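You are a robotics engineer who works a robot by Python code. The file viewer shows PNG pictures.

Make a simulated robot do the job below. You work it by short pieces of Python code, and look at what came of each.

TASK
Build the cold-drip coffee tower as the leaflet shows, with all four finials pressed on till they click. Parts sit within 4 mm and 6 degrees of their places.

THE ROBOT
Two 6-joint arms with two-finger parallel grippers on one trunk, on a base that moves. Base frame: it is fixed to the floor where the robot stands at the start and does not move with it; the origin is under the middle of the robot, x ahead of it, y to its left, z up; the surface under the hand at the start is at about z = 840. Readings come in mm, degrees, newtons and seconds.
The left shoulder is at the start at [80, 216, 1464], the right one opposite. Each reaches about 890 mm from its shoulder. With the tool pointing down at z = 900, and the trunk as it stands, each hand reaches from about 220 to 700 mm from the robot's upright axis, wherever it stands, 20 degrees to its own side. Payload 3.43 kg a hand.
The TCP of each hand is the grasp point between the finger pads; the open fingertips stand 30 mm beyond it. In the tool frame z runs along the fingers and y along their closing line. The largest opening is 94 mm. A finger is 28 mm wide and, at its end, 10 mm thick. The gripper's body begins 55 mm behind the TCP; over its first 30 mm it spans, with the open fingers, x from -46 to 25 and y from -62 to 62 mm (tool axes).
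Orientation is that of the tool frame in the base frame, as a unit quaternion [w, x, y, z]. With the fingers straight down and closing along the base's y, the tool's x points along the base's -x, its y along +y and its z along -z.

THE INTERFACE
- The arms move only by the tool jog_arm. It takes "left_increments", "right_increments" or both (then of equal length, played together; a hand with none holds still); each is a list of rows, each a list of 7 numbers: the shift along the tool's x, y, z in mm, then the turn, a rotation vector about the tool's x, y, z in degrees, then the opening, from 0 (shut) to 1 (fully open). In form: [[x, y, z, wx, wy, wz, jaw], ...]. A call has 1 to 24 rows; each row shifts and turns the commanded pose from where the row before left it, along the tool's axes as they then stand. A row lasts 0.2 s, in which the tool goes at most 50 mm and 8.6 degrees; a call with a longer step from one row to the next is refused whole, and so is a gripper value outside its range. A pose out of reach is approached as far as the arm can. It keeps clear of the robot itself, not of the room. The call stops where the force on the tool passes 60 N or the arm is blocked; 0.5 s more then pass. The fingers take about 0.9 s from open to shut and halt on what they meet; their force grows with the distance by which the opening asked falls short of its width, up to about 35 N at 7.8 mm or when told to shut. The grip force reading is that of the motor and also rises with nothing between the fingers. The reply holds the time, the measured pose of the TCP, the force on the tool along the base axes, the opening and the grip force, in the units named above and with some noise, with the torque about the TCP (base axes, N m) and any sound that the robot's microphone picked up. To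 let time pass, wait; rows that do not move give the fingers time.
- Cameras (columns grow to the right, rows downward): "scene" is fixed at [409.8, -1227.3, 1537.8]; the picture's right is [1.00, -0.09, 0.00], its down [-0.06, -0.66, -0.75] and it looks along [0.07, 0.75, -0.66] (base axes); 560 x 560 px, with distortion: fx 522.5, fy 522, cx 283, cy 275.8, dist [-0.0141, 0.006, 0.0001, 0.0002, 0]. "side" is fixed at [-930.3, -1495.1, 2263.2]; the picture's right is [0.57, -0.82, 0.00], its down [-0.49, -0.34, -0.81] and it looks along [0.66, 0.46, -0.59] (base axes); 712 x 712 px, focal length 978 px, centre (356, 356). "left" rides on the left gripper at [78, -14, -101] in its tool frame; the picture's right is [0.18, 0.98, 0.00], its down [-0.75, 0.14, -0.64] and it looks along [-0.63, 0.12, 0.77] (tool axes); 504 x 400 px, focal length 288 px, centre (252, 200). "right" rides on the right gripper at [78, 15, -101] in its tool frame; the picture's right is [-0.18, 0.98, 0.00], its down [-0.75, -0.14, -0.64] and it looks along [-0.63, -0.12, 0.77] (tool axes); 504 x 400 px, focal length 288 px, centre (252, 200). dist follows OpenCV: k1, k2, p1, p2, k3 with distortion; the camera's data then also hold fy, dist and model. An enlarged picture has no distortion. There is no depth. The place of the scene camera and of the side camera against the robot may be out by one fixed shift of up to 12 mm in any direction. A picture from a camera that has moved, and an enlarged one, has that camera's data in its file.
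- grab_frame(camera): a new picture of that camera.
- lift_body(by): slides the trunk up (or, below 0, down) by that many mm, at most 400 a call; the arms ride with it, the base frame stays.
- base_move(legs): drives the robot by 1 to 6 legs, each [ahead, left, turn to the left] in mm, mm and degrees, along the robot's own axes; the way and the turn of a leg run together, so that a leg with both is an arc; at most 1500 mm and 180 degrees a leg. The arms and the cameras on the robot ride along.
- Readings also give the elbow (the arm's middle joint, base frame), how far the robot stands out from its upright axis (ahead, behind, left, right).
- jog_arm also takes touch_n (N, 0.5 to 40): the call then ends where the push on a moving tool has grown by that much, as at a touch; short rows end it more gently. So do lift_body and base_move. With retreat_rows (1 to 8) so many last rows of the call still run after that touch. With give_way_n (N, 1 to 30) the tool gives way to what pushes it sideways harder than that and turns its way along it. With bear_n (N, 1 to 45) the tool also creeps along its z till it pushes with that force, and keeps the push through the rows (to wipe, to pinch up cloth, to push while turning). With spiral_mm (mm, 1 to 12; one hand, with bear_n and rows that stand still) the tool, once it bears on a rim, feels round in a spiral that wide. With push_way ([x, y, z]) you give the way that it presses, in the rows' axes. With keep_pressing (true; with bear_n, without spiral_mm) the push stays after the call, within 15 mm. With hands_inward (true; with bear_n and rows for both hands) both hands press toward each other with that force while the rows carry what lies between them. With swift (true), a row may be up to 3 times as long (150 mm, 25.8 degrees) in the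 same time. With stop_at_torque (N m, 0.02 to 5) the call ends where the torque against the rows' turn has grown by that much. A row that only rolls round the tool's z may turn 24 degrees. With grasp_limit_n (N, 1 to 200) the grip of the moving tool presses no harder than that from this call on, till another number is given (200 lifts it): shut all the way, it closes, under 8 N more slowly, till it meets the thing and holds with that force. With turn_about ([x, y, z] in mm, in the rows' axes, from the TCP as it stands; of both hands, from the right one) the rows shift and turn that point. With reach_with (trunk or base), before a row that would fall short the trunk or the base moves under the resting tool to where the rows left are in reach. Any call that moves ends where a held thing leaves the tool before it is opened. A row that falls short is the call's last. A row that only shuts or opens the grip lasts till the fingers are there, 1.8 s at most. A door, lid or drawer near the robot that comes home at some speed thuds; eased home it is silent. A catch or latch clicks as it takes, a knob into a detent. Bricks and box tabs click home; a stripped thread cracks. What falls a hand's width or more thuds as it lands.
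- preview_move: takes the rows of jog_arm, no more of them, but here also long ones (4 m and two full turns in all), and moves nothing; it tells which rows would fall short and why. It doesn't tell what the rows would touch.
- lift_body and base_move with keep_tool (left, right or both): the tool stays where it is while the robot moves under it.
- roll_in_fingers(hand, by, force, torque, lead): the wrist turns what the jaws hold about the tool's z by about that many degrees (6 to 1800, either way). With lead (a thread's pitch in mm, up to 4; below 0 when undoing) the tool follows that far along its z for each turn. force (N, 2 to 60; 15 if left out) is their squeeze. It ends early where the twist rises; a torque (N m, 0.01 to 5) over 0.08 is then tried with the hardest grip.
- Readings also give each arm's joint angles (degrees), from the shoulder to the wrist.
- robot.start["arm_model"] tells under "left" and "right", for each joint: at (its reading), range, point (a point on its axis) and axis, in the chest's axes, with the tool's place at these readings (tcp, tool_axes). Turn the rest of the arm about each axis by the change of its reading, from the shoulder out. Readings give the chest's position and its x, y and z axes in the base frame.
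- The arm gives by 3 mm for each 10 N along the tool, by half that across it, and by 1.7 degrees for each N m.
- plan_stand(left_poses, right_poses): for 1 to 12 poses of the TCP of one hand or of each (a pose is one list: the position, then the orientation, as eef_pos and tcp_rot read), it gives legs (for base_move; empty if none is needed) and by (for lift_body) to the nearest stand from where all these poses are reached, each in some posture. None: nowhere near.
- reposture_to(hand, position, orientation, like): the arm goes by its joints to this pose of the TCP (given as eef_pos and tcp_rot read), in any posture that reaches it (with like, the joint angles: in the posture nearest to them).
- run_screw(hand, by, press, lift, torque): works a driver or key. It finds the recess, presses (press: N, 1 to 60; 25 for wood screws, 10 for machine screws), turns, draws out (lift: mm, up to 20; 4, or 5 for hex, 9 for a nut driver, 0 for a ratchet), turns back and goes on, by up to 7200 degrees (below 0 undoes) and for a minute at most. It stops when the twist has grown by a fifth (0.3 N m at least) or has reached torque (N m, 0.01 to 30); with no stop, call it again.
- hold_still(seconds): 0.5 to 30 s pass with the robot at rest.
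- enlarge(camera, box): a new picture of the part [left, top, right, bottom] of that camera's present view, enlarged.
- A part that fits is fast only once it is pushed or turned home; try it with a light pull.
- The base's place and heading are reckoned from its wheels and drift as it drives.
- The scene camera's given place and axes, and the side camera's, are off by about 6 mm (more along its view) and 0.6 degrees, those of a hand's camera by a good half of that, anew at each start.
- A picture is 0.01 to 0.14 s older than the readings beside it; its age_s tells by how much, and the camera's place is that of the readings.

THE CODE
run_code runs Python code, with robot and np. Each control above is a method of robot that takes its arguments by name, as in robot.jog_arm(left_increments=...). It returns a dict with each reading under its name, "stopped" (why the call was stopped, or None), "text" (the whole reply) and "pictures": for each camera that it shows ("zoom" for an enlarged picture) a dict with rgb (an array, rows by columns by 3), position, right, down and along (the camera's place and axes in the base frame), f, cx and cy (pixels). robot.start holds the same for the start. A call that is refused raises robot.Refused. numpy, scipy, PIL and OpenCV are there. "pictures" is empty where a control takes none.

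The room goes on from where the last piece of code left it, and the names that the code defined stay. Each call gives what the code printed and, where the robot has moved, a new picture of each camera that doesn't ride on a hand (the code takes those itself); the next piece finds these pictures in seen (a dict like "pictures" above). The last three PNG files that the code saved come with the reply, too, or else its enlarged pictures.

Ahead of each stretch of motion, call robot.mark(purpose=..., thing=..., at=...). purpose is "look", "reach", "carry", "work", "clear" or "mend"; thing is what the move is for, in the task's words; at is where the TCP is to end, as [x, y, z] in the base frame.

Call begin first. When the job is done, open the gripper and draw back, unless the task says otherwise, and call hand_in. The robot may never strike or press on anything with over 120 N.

Request:
begin()

```text
The code runs in /workdir/runs/start0.
time: 0.0
left_eef_pos: [637.5, -12.3, 1111.6]
left_tcp_rot: [0.001, 0.0, 1.0, 0.0]
left_contact_force: [0.6, -0.3, 0.1]
left_torque: [-0.01, -0.01, 0.0]
left_finger_gap: 94.0
left_finger_force: 0.0
left_joint angles: [-22.2, 47.2, 0.0, 62.7, 0.0, -109.9, 22.2]
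left_elbow: [349.9, 105.2, 1242.7]
right_eef_pos: [345.1, -447.8, 999.0]
right_tcp_rot: [0.001, -0.001, 1.0, 0.0]
right_contact_force: [-0.1, -0.7, 0.1]
right_torque: [-0.01, -0.01, -0.01]
right_finger_gap: 93.8
right_finger_force: 0.1
right_joint angles: [41.2, 1.8, 0.0, 113.5, 0.0, -115.2, -41.2]
right_elbow: [114.8, -247.3, 1104.0]
trunk travel left (down, up): [-795.0, 45.0]
robot x, y, heading: [-1.5, -0.4, 0.3]
stands out: [687.0, 333.0, 307.0, 509.0]
chest position: [0.6, -0.6, 1462.5]
chest axes: [[1.0, 0.0, -0.0002], [0.0, 1.0, 0.0001], [0.0002, -0.0001, 1.0]]
at 0 s; pictures: scene, side
```

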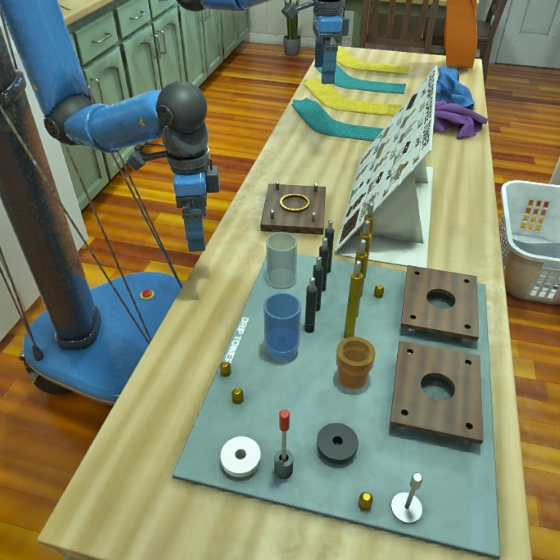

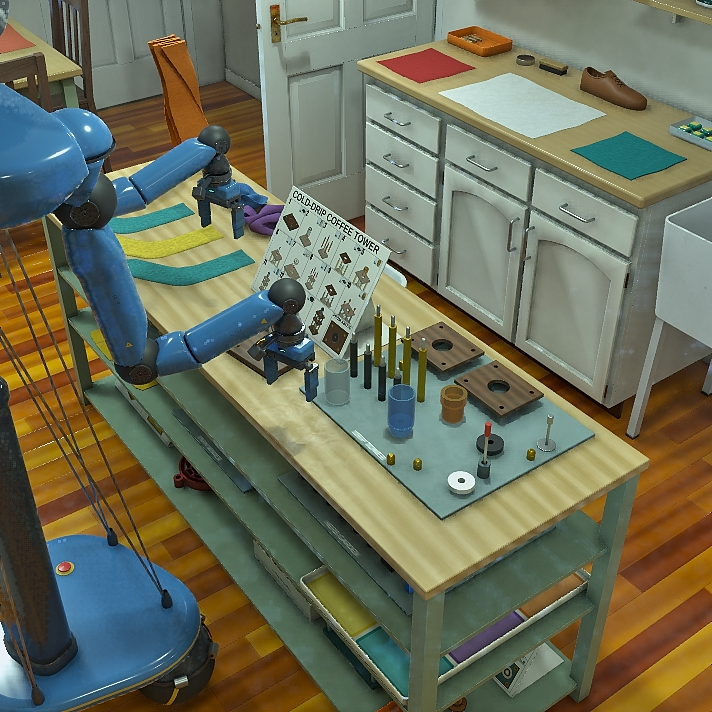

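```python
from PIL import Image
import cv2, json
print(robot.start.keys())
def save(p,name):
    Image.fromarray(p['rgb']).save(name)
r=robot.enlarge(camera='side',box=[240,180,400,360]); save(r['pictures']['zoom'],'a.png'); print({k:v for k,v in r['pictures']['zoom'].items() if k!='rgb'}, r['pictures']['zoom']['rgb'].shape)
r=robot.grab_frame(camera='left'); save(r['pictures']['left'],'b.png')
r=robot.grab_frame(camera='right'); save(r['pictures']['right'],'c.png')
print(r['text'])
print(robot.start['arm_model'])
```

```text
dict_keys(['stopped', 'text', 'time', 'left_eef_pos', 'left_tcp_rot', 'left_contact_force', 'left_torque', 'left_finger_gap', 'left_finger_force', 'left_joint angles', 'left_elbow', 'right_eef_pos', 'right_tcp_rot', 'right_contact_force', 'right_torque', 'right_finger_gap', 'right_finger_force', 'right_joint angles', 'right_elbow', 'trunk travel left (down, up)', 'robot x, y, heading', 'stands out', 'chest position', 'chest axes', 'pictures', 'arm_model'])
{'position': array([ -930.3, -1495.1,  2263.2]), 'right': array([ 0.5681, -0.8229,  0.    ]), 'down': array([-0.488 , -0.3369, -0.8052]), 'along': array([ 0.6626,  0.4574, -0.5931]), 'f': 3868.9, 'cx': 498.4, 'cy': 696.2, 'age_s': 0.107} (712, 712, 3)
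taken
{'left': {'at': [-22.25, 47.17, 0.0, 62.69, 0.0, -109.86, 22.25], 'range': [[-107.0, 107.0], [-66.0, 124.0], [0.0, 0.0], [2.0, 147.0], [-164.0, 164.0], [-115.0, 115.0], [-172.0, 172.0]], 'point': [[79.6, 215.8, 102.1], [79.7, 215.8, 0.2], [153.5, 185.6, -73.7], [349.0, 105.6, -219.0], [449.1, 64.6, -219.2], [637.1, -12.3, -145.8], [637.1, -12.3, -215.8]], 'axis': [[-0.0002, 0.0001, 1.0], [-0.3786, -0.9255, 0.0], [0.0, 0.0, 0.0], [-0.3786, -0.9255, 0.0], [-0.8704, 0.3561, -0.3399], [-0.3786, -0.9256, 0.0], [-0.0002, 0.0, 1.0]], 'slides': [False, False, False, False, False, False, False], 'tcp': [637.1, -12.3, -350.8], 'tool_axes': [[-1.0, 0.0, -0.0002], [0.0, 1.0, 0.0], [0.0002, 0.0, -1.0]]}, 'right': {'at': [41.22, 1.8, 0.0, 113.46, 0.01, -115.17, -41.2], 'range': [[-107.0, 107.0], [-66.0, 124.0], [0.0, 0.0], [2.0, 147.0], [-164.0, 164.0], [-115.0, 115.0], [-172.0, 172.0]], 'point': [[79.6, -215.5, 102.1], [79.7, -215.5, 0.2], [82.2, -217.7, -108.4], [116.1, -247.4, -360.8], [197.1, -318.4, -350.9], [344.0, -447.1, -258.7], [344.1, -447.1, -328.7]], 'axis': [[0.0002, -0.0001, -1.0], [-0.659, -0.7521, -0.0001], [0.0, 0.0, 0.0], [-0.659, -0.7521, -0.0001], [0.6801, -0.596, 0.4269], [-0.659, -0.7522, -0.0002], [0.0015, -0.0011, -1.0]], 'slides': [False, False, False, False, False, False, False], 'tcp': [344.3, -447.3, -463.7], 'tool_axes': [[-1.0, 0.0003, -0.0015], [0.0003, 1.0, -0.0011], [0.0015, -0.0011, -1.0]]}}
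at 0 s; pictures: a.png, b.png, c.png
```

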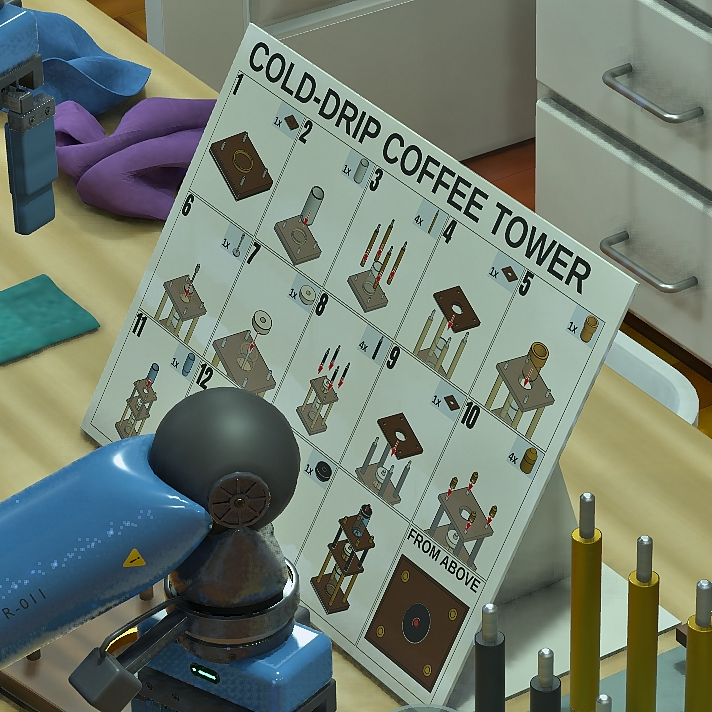

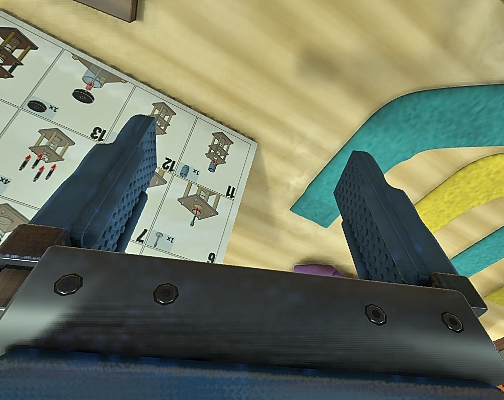

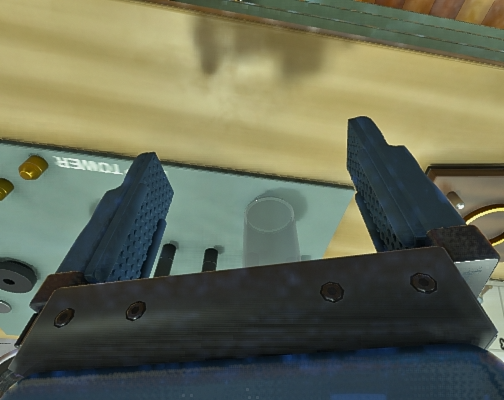

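```python
def zoom(cam,box,name=None):
    r=robot.enlarge(camera=cam,box=box); p=r['pictures']['zoom']
    if name: save(p,name)
    return p
z1=zoom('side',[260,185,340,265],'a.png')
z2=zoom('side',[320,215,400,295],'b.png')
z3=zoom('side',[250,235,340,325],'c.png')
```

```text
at 0 s; pictures: a.png, b.png, c.png
```

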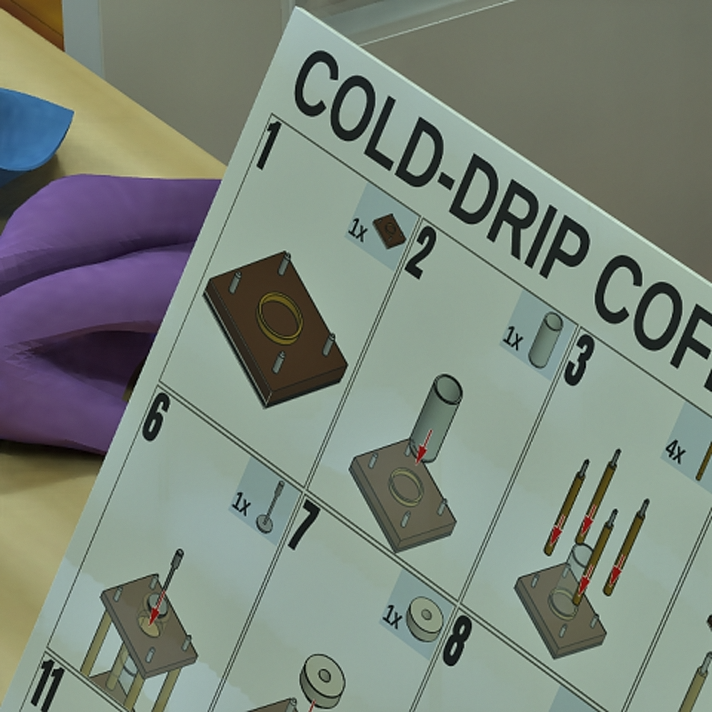

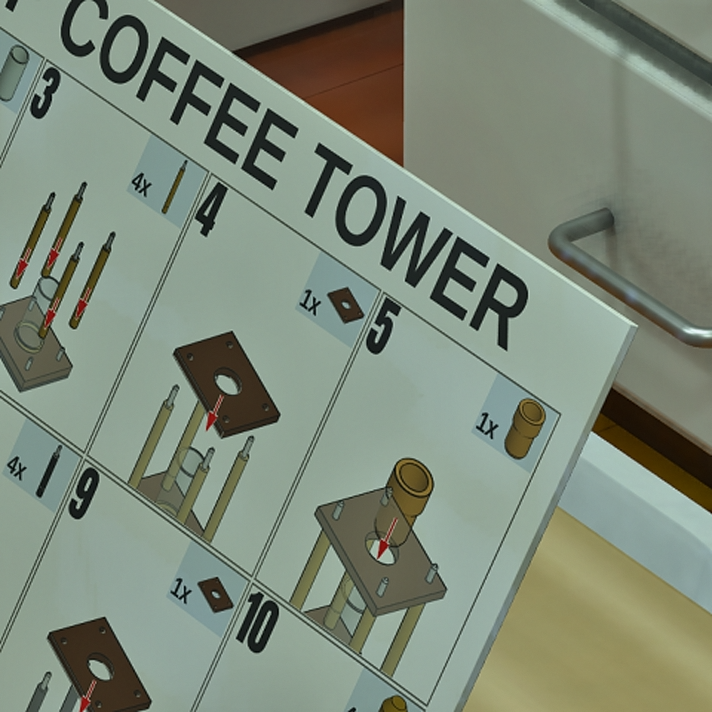

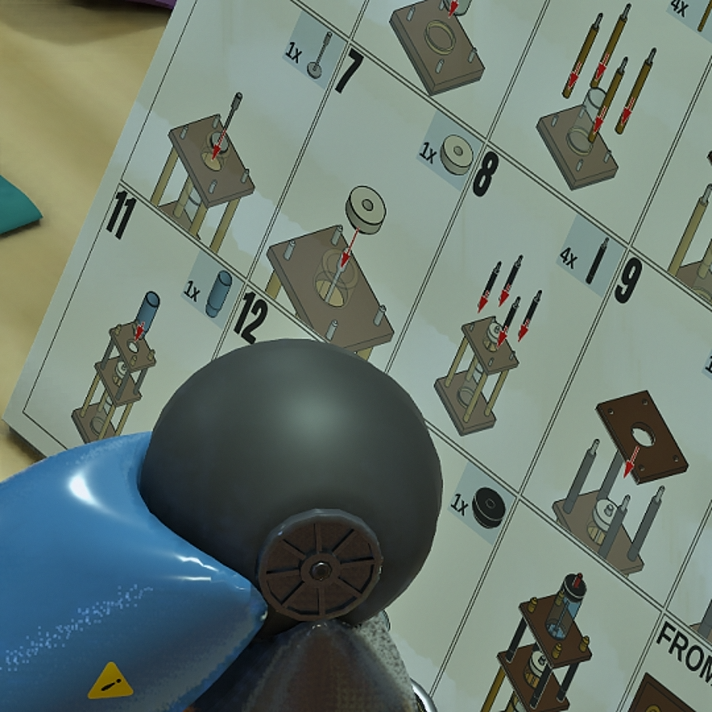

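```python
z4=zoom('side',[300,275,390,365],'a.png')
z5=zoom('left',[0,20,140,160],'b.png')
z6=zoom('left',[120,90,270,240],'c.png')
```

```text
at 0 s; pictures: a.png, b.png, c.png
```

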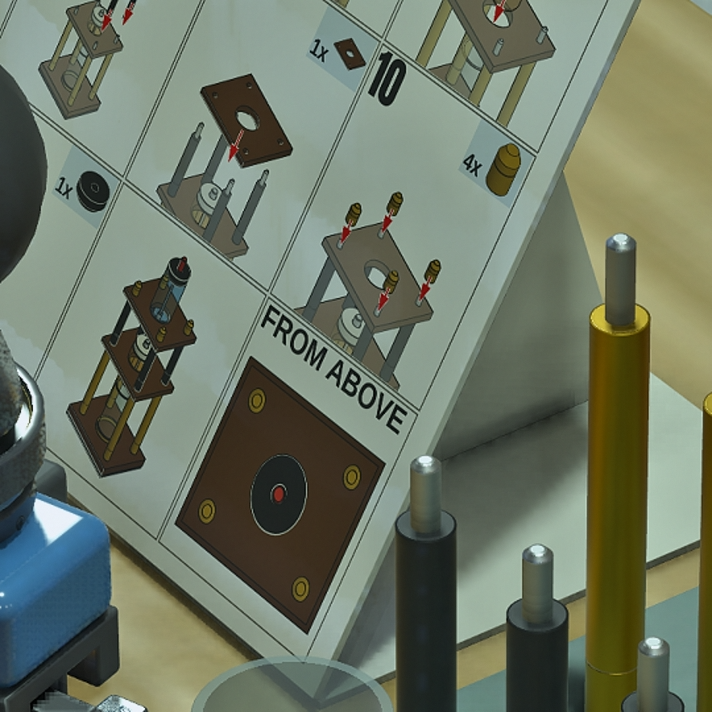

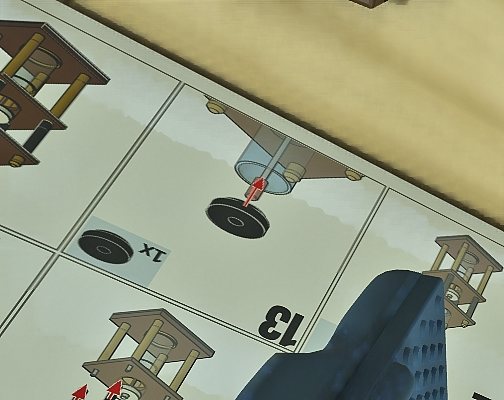

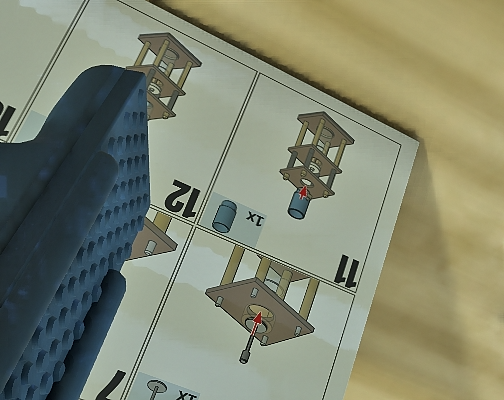

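```python
z7=zoom('scene',[325,150,425,250],'a.png')
z8=zoom('scene',[245,175,415,345],'b.png')
z9=zoom('scene',[200,320,440,560],'c.png')
```

```text
at 0 s; pictures: a.png, b.png, c.png
```

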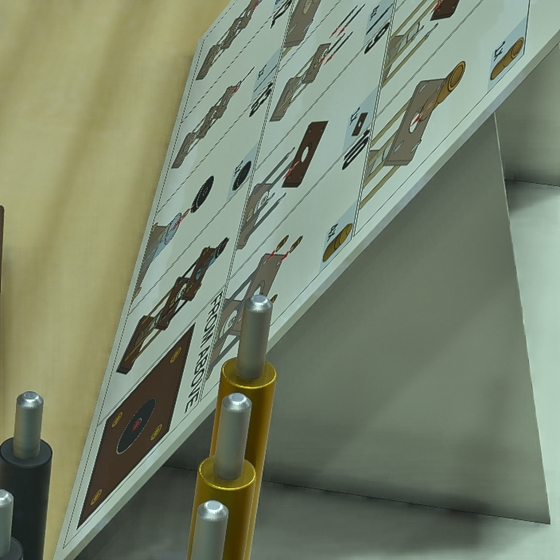

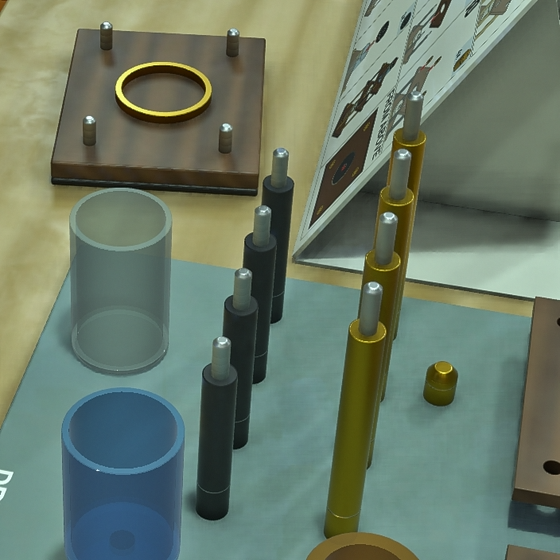

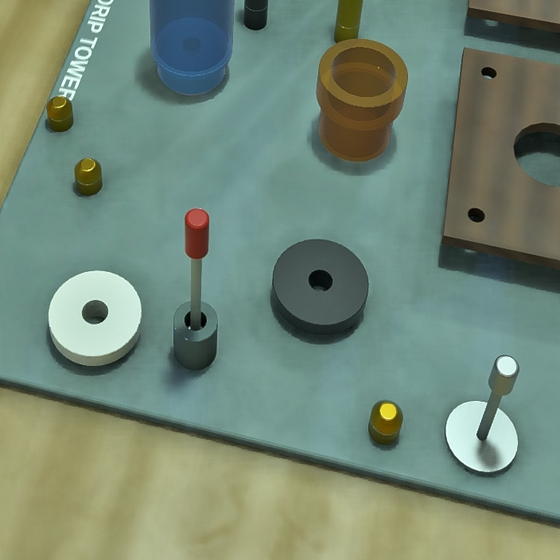

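```python
z10=zoom('side',[315,295,445,425],'a.png')
z11=zoom('side',[400,310,550,460],'b.png')
z12=zoom('side',[430,390,570,530],'c.png')
```

```text
at 0 s; pictures: a.png, b.png, c.png
```

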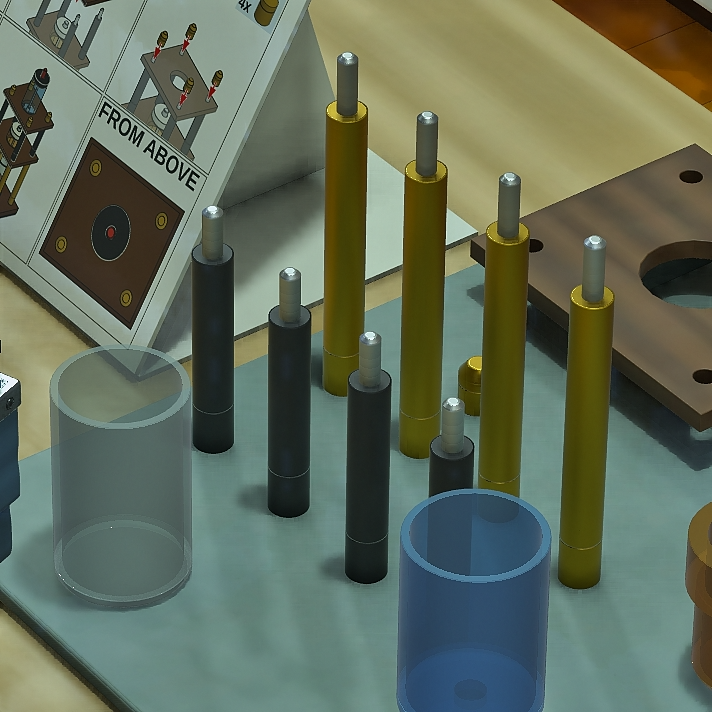

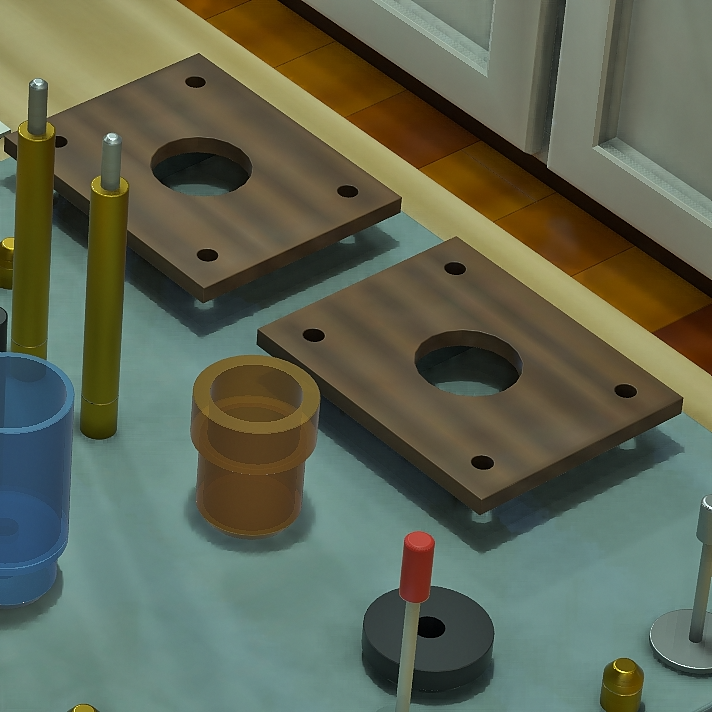

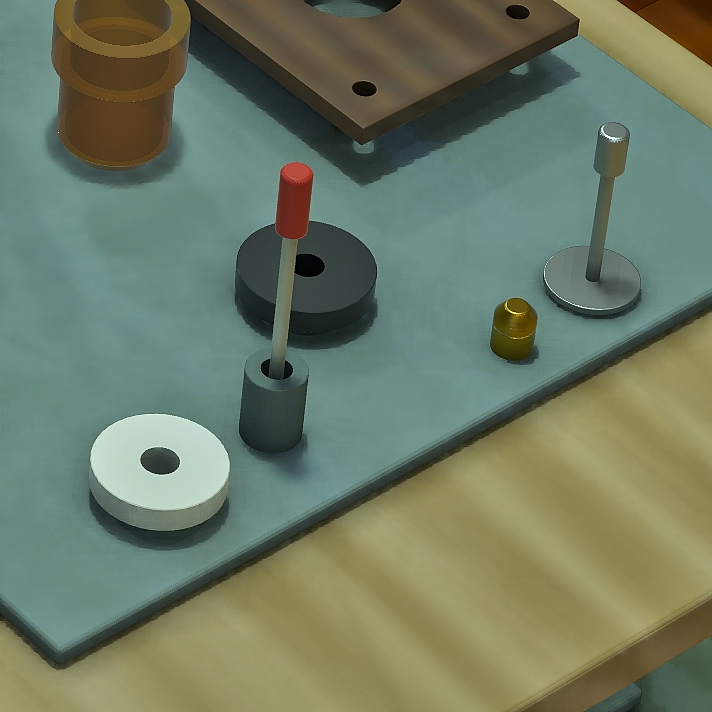

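```python
def ray(p,u,v):
    d=p['along']+p['right']*(u-p['cx'])/p['f']+p['down']*(v-p['cy'])/p.get('fy',p['f'])
    return np.array(p['position'],float), d/np.linalg.norm(d)
def tri(*obs):
    A=np.zeros((3,3));b=np.zeros(3);R=[]
    for p,u,v in obs:
        o,d=ray(p,u,v);M=np.eye(3)-np.outer(d,d);A+=M;b+=M@o;R.append((o,M))
    X=np.linalg.solve(A,b)
    return X.round(1),[round(float(np.linalg.norm(M@(X-o))),1) for o,M in R]
def onz(p,u,v,z):
    o,d=ray(p,u,v);return (o+d*(z-o[2])/d[2]).round(1)
def proj(p,X):
    d=np.array(X,float)-p['position'];w=d@p['along']
    return np.array([p['cx']+p['f']*(d@p['right'])/w,p['cy']+p.get('fy',p['f'])*(d@p['down'])/w])
print({k:v for k,v in z8.items() if k!='rgb'})
print({k:v for k,v in robot.start['pictures']['scene'].items() if k!='rgb'})
# pin tops
for n,a,b in [('b1',(281,153),(213,212)),('b2',(263,210),(290,273)),('b3',(243,273),(371,337)),('b4',(221,341),(453,403)),
 ('g1',(416,95),(347,58)),('g2',(403,153),(427,117)),('g3',(388,216),(510,178)),('g4',(373,287),(595,242))]:
    print(n,tri((z8,*a),(z10,*b)))
print('redtop',tri((z9,197,215),(z12,296,171)))
print('stemtop',tri((z9,506,364),(z12,615,130)))
print('white',tri((z9,95,311),(z12,160,460)))
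print('black',tri((z9,321,279),(z12,307,264)))
print('fin',tri((z9,387,409),(z12,516,304)))
print('carafe',tri((z8,121,219),(z10,120,387)))
print('blue',tri((z8,123,429),(z10,475,535)))
print('amber',tri((z9,362,73),(z11,256,392)))
zb=zoom('scene',[250,165,340,255],'a.png')
zs=zoom('side',[215,310,335,430],'b.png')
zh=zoom('scene',[150,160,260,270],'c.png')
```

```text
{'position': array([  409.8, -1227.3,  1537.8]), 'right': array([ 0.9956, -0.0932,  0.    ]), 'down': array([-0.0614, -0.656 , -0.7522]), 'along': array([ 0.0701,  0.749 , -0.6589]), 'f': 1717.0, 'cx': 125.2, 'cy': 331.9, 'age_s': 0.126}
{'position': array([  409.8, -1227.3,  1537.8]), 'right': array([ 0.9956, -0.0932,  0.    ]), 'down': array([-0.0614, -0.656 , -0.7522]), 'along': array([ 0.0701,  0.749 , -0.6589]), 'f': 522.5, 'cx': 283.0, 'cy': 275.8, 'fy': 522.0, 'dist': array([-0.0141,  0.006 ,  0.0001,  0.0002,  0.    ]), 'model': 'radial', 'age_s': 0.126}
b1 (array([ 569.2, -454. ,  982.2]), [0.5, 0.5])
b2 (array([ 551.2, -504.8,  982.2]), [0.4, 0.4])
b3 (array([ 532.9, -556.6,  982.4]), [0.3, 0.3])
b4 (array([ 514.7, -607.5,  982.3]), [0.4, 0.4])
g1 (array([ 635. , -476.5, 1031.4]), [0.4, 0.4])
g2 (array([ 616.9, -527.9, 1031.5]), [0.2, 0.2])
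g3 (array([ 598.1, -579.9, 1032.1]), [0.2, 0.2])
g4 (array([ 580.5, -630.9, 1031.2]), [0.1, 0.1])
redtop (array([ 445.4, -865.1,  998.9]), [0.7, 0.7])
stemtop (array([ 597.7, -935.2,  948.7]), [1.2, 1.2])
white (array([ 386.7, -845.7,  879.6]), [1.2, 1.2])
black (array([ 523.4, -838.3,  881. ]), [1.3, 1.3])
fin (array([ 545.1, -923.5,  885.9]), [1.3, 1.3])
carafe (array([ 478. , -471. ,  955.1]), [0.8, 0.8])
blue (array([ 462.6, -651.2,  969.6]), [0.5, 0.5])
amber (array([ 567.2, -721.3,  932. ]), [0.3, 0.3])
at 0 s; pictures: a.png, b.png, c.png
```

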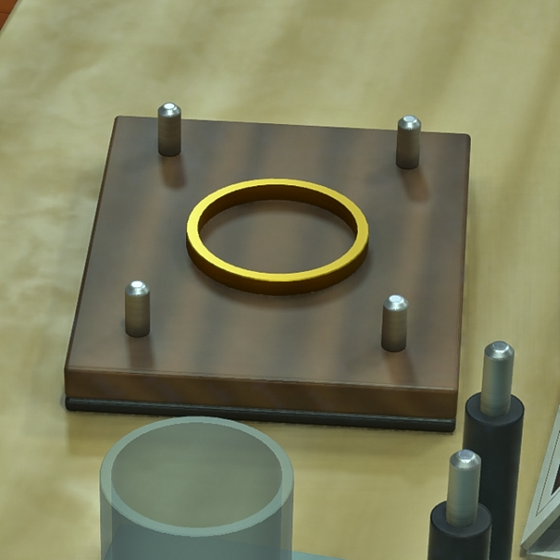

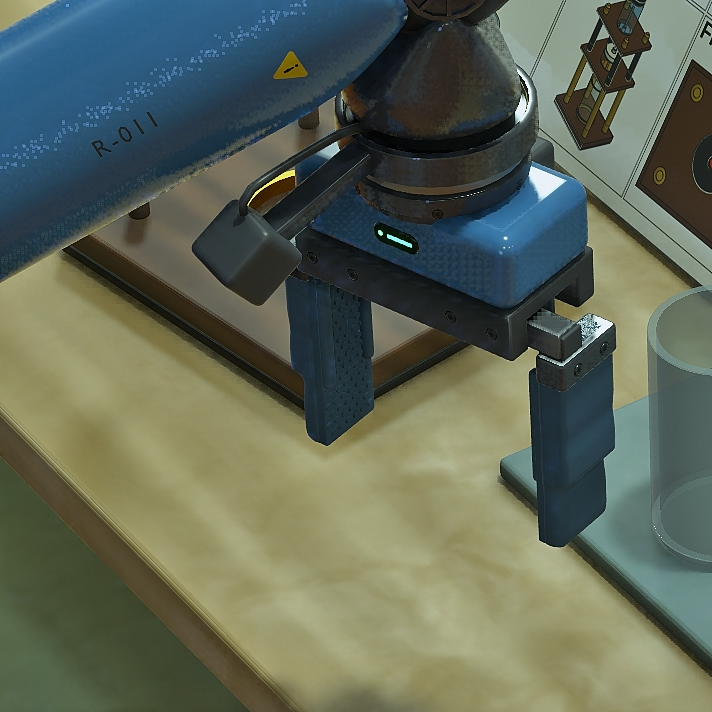

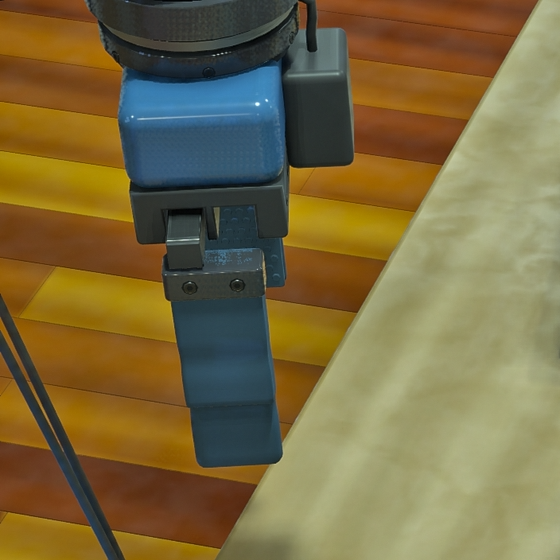

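```python
from scipy.spatial.transform import Rotation as Rot
from PIL import ImageDraw
def q2R(q): return Rot.from_quat([q[1],q[2],q[3],q[0]]).as_matrix()
def R2q(R):
    q=Rot.from_matrix(R).as_quat(); return [q[3],q[0],q[1],q[2]]
def overlay(p,pts,name,lines=(),scale=1):
    im=Image.fromarray(p['rgb'])
    if scale!=1: im=im.resize((im.width*scale,im.height*scale),Image.LANCZOS)
    d=ImageDraw.Draw(im)
    for X in pts:
        u,v=(proj(p,X)+0.5)*scale-0.5; d.line([u-4,v,u+4,v],fill=(255,0,0)); d.line([u,v-4,u,v+4],fill=(255,0,0))
    for L in lines:
        d.line([tuple((proj(p,X)+0.5)*scale-0.5) for X in L],fill=(255,0,255))
    im.save(name)
S=robot.start
def fingerpts(pos,q,gap):
    R=q2R(q);return [np.array(pos)+R@np.array([x,s*(gap/2+t),30]) for x in(-14,14) for s in(-1,1) for t in (0,10)]
fr=fingerpts(S['right_eef_pos'],S['right_tcp_rot'],94); fl=fingerpts(S['left_eef_pos'],S['left_tcp_rot'],94)
zs2=zoom('side',[255,350,330,425]); overlay(zs2,fr,'a.png')
overlay(zh,fr,'b.png')
zl=zoom('side',[190,180,260,250]); overlay(zl,fl,'c.png')
```

```text
at 0 s; pictures: a.png, b.png, c.png
```

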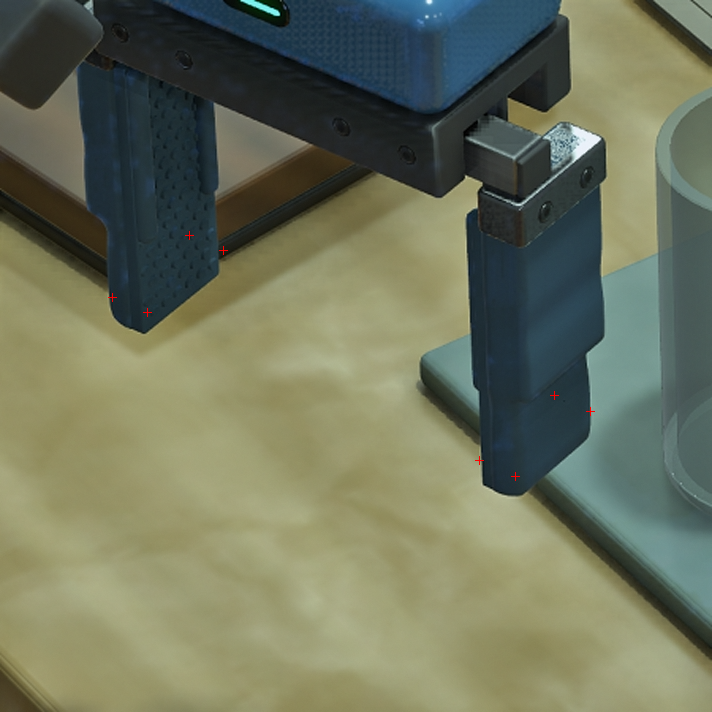

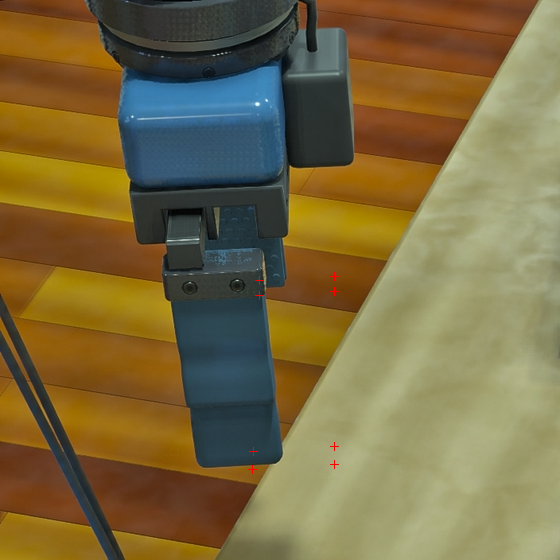

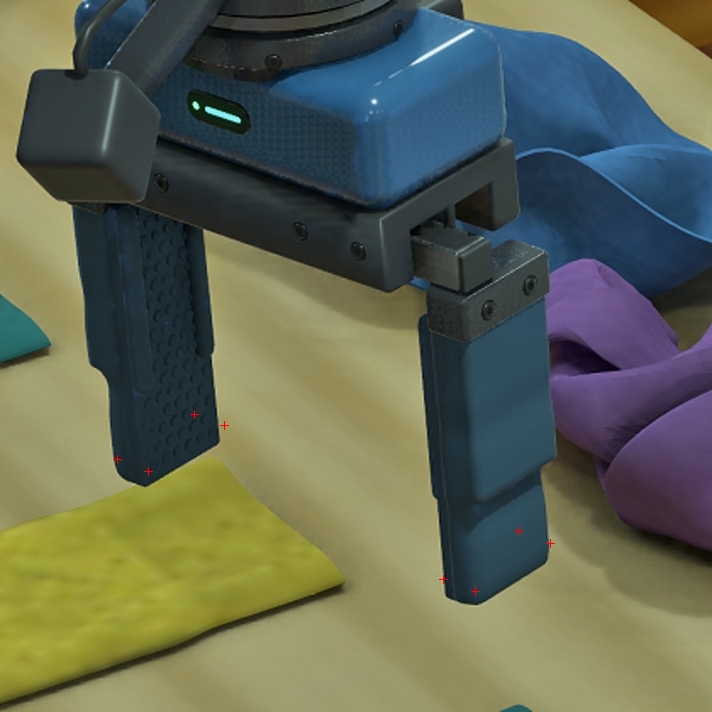

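```python
print(tri((zh,239,465),(zs2,553,474)), 'true',np.mean([p for p in fr if p[1]<-500],axis=0))
zh2=zoom('scene',[290,10,370,90]); overlay(zh2,fl,'a.png')
pr=robot.grab_frame(camera='right')['pictures']['right']; overlay(pr,fr,'b.png',scale=2)
pl=robot.grab_frame(camera='left')['pictures']['left']; overlay(pl,fl,'c.png',scale=2)
print({k:v for k,v in pr.items() if k!='rgb'})
```

```text
(array([ 327.8, -517.5,  979.3]), [1.5, 1.5]) true [ 345.27399965 -504.799826    969.000174  ]
{'position': array([ 266.5, -433.9, 1099.3]), 'right': array([ 0.1835,  0.983 , -0.001 ]), 'down': array([ 0.754 , -0.1401,  0.6418]), 'along': array([ 0.6307, -0.1186, -0.767 ]), 'f': 288.2, 'cx': 252.0, 'cy': 200.0, 'age_s': 0.108}
at 0 s; pictures: a.png, b.png, c.png
```

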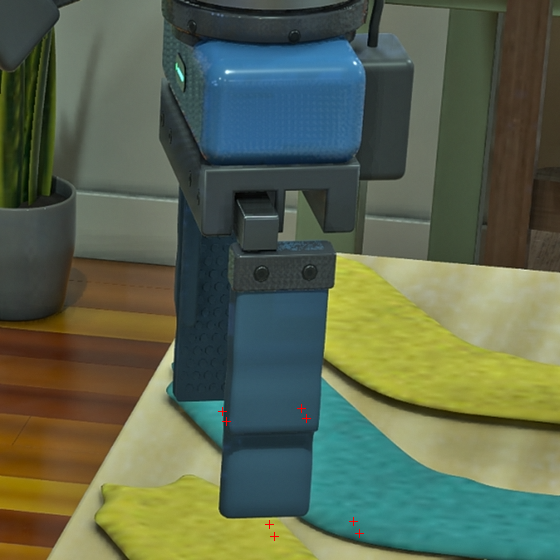

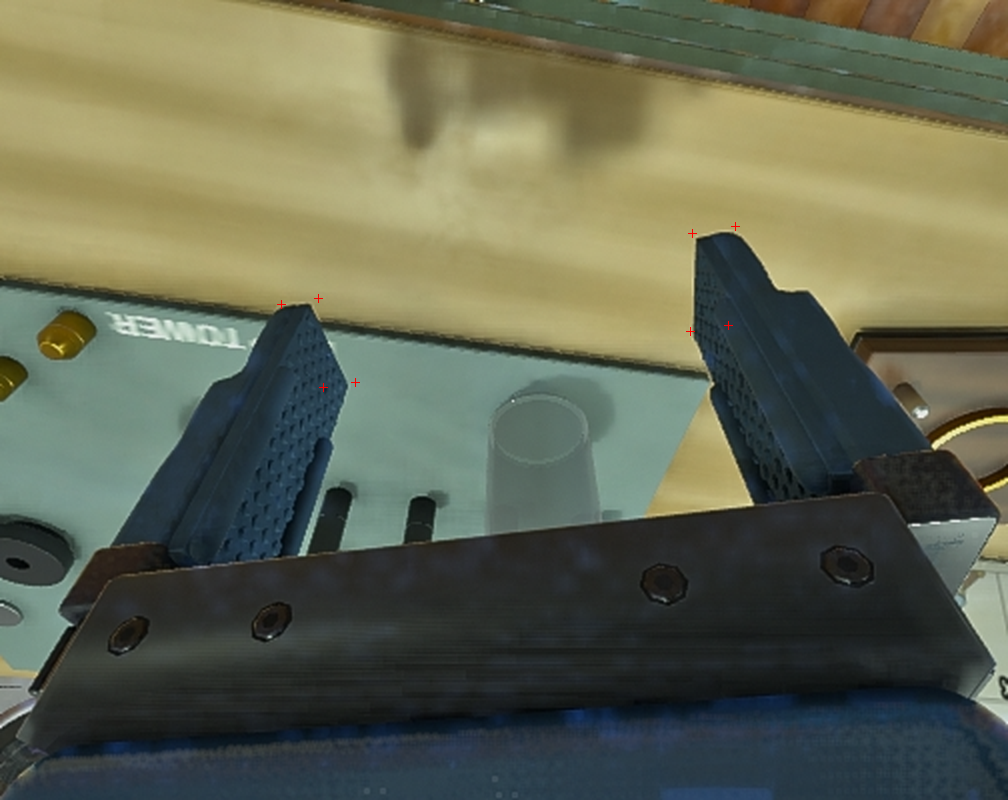

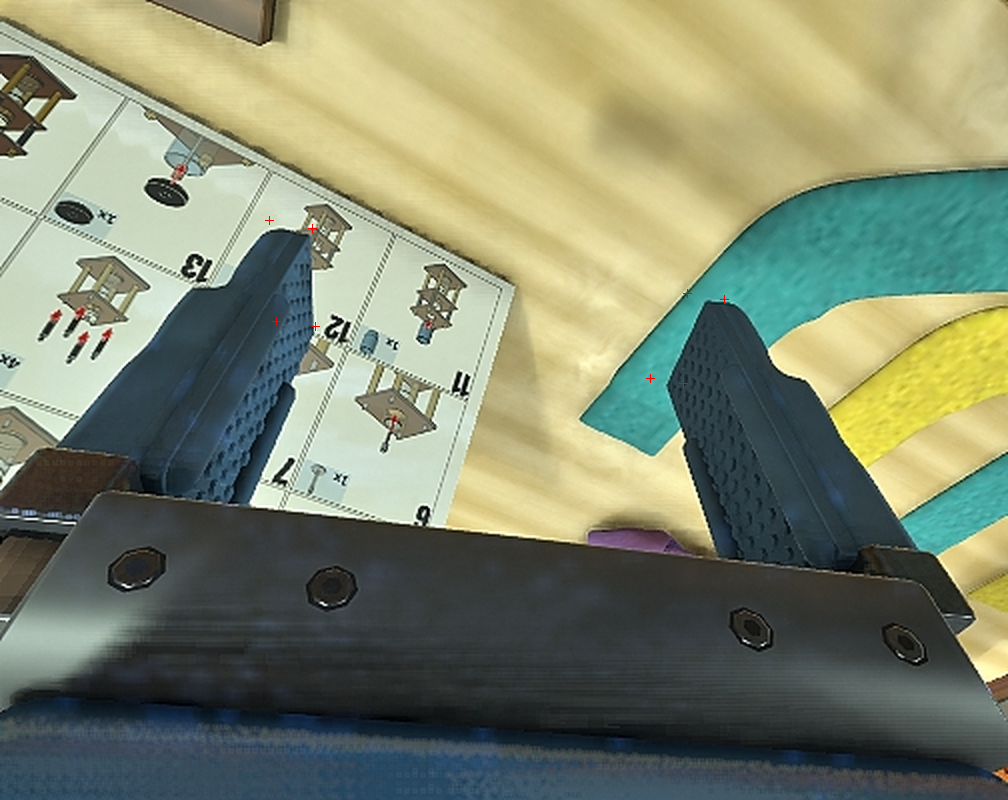

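```python
off=np.array([17.5,12.7,-10.3])
sc=S['pictures']['scene']; sd=S['pictures']['side']
def T(*o):
    X,e=tri(*o);return (X+off).round(1),e
def Z(p,u,v,z): return (onz(p,u,v,z-off[2])+off).round(1)
print('table near corner',T((sc,37,540),(sd,430,589)))
for uv in [(430,589),(649,459),(230,400),(130,300)]: print('table',Z(sd,*uv,840))
for uv in [(37,540),(300,90),(340,47),(480,62),(530,540)]: print('table sc',Z(sc,*uv,840))
print('leaflet top L',T((sc,437,67),(sd,294,186)),'top R',T((sc,431,150),(sd,391,250)),'bot R',T((sc,336,253),(sd,340,362)))
print('leaflet bot L',Z(sd,256,290,840))
for uv in [(169,106),(408,119),(137,284),(396,298)]: print('pin',Z(zb,*uv,882))
print('ring',Z(zb,278,230,866))
for uv in [(117,117),(470,135),(66,367),(458,389)]: print('corner',Z(zb,*uv,860))
for uv in [(185,590),(230,650),(200,690),(100,540)]: print('robot base',Z(sd,*uv,200))
for uv in [(170,282),(182,300),(135,385),(25,345)]: print('robot base sc',Z(sc,*uv,200))
zp=zoom('scene',[380,255,500,375],'a.png'); zp2=zoom('scene',[380,330,500,450],'b.png')
zf=zoom('side',[370,380,490,500],'c.png')
```

```text
table near corner (array([ 145.4, -914.7,  844.7]), [2.6, 2.6])
table [ 148.  -915.6  840. ]
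table [  715.8 -1116.8   840. ]
table [ 361.2 -251.5  840. ]
table [531.8 240.  840. ]
table sc [ 143.1 -909.8  840. ]
table sc [645.9 506.9 840. ]
table sc [856.7 928.9 840. ]
table sc [1349.6  710.9  840. ]
table sc [ 764.3 -968.   840. ]
leaflet top L (array([ 890.5,  -42. , 1102.4]), [1.6, 1.6]) top R (array([ 754.8, -429.8, 1104.1]), [2.1, 2.1]) bot R (array([ 616. , -380.3,  847.3]), [0.2, 0.2])
leaflet bot L [758.9  -2.6 840. ]
pin [ 513.6 -144.8  882. ]
pin [ 602.7 -162.5  882. ]
pin [ 492.3 -262.9  882. ]
pin [ 581.8 -280.   882. ]
ring [ 548.4 -209.   866. ]
corner [ 495.6 -114.6  860. ]
corner [ 630.9 -140.6  860. ]
corner [ 465.6 -279.7  860. ]
corner [ 601.  -305.6  860. ]
robot base [ 253.9 -122.   200. ]
robot base [ 175.5 -346.4  200. ]
robot base [  45.8 -362.4  200. ]
robot base [251.  197.8 200. ]
robot base sc [137.2 298.8 200. ]
robot base sc [187.7 194.9 200. ]
robot base sc [  61.8 -176.7  200. ]
robot base sc [-324.5   24.4  200. ]
at 0 s; pictures: a.png, b.png, c.png
```

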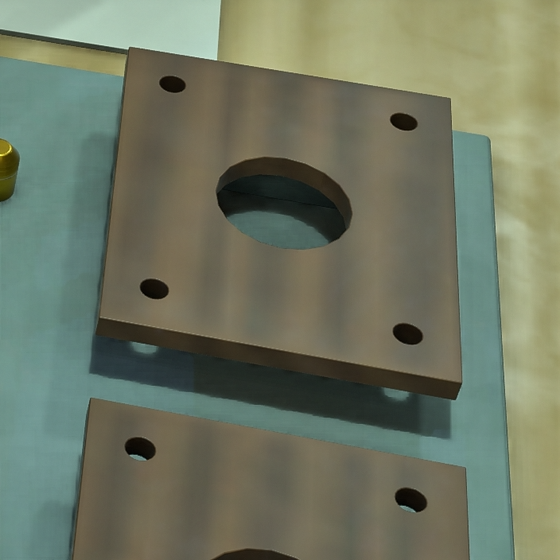

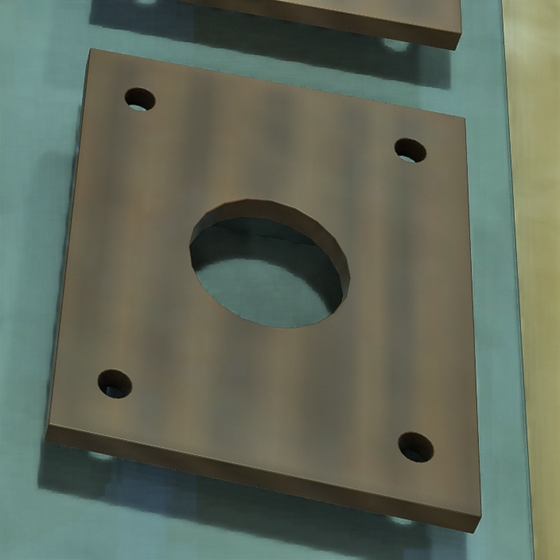

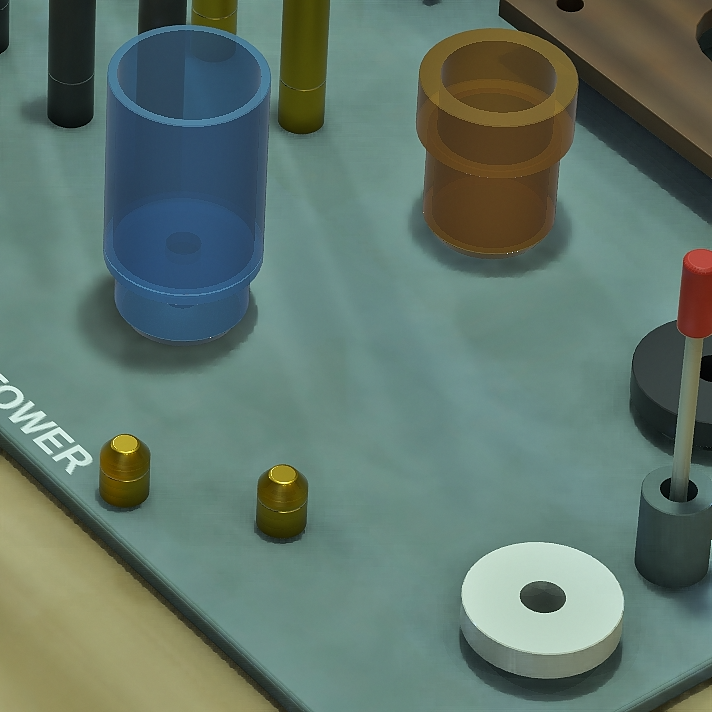

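```python
print('button',T((sc,147,294),(sd,64,568)))
print('anchor',T((sc,146,340),(sd,166,601)), T((sc,38,355),(sd,37,698)))
for nm,zz,pa,pb in [('L',zp,[(172,84),(404,121),(154,288),(408,333)],[(195,81),(347,191),(58,141),(207,255)]),('R',zp2,[(140,99),(410,150),(115,384),(416,447)],[(455,268),(625,391),(314,335),(482,462)])]:
    P=[T((zz,*a),(z11,*b)) for a,b in zip(pa,pb)]
    print(nm,P)
    P=np.array([p[0] for p in P]); print(P.mean(0),np.linalg.norm(P[0]-P[1]),np.linalg.norm(P[0]-P[2]))
    z=P[:,2].mean()
    if nm=='L': print('hole',np.linalg.norm(Z(zz,217,197,z)-Z(zz,352,210,z)),np.linalg.norm(Z(z11,151,167,z)-Z(z11,252,167,z)),[Z(zz,*c,z) for c in [(129,47),(451,98),(99,318),(461,382)]])
    else: print('hole',np.linalg.norm(Z(zz,190,255,z)-Z(zz,350,272,z)),np.linalg.norm(Z(z11,415,363,z)-Z(z11,523,363,z)),[Z(zz,*c,z) for c in [(90,48),(465,118),(48,424),(481,517)]])
zoom('side',[0,500,240,712],'a.png'); zoom('scene',[10,250,210,450],'b.png'); zoom('side',[410,320,490,400],'c.png');
```

```text
button (array([ 81.2, 136.3, 288. ]), [4.7, 4.7])
anchor (array([ 120.5, -188.8,  373.5]), [28.8, 28.8]) (array([-222.3, -111.3,  289.4]), [5.2, 5.2])
L [(array([ 700. , -605.3,  985. ]), [4.0, 4.0]), (array([ 760.3, -647.5,  949.7]), [36.2, 36.2]), (array([ 741.9, -527.2,  853.7]), [40.7, 40.7]), (array([ 867.5, -525.4,  751. ]), [2.2, 2.2])]
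[ 767.425 -576.35   884.85 ] 81.62732385665963 158.41373046551226
hole 50.59525669467451 50.900098231732294 [array([ 736.2, -475.1,  884.9]), array([ 856.2, -518.3,  884.9]), array([ 683.6, -624.1,  884.9]), array([ 803.1, -666.6,  884.9])]
R [(array([ 638.8, -775.2,  990.4]), [1.8, 1.8]), (array([ 707.4, -813.3,  941.5]), [44.1, 44.1]), (array([ 656.8, -736.7,  876.3]), [46.8, 46.8]), (array([ 794.3, -736.7,  745.3]), [6.5, 6.5])]
[ 699.325 -765.475  888.375] 92.45961280472676 121.75820300907863
hole 50.383529054642466 51.260608658110854 [array([ 669. , -664.6,  888.4]), array([ 788. , -707.6,  888.4]), array([ 616.9, -812.1,  888.4]), array([ 735.7, -854.8,  888.4])]
at 0 s; pictures: a.png, b.png, c.png
```

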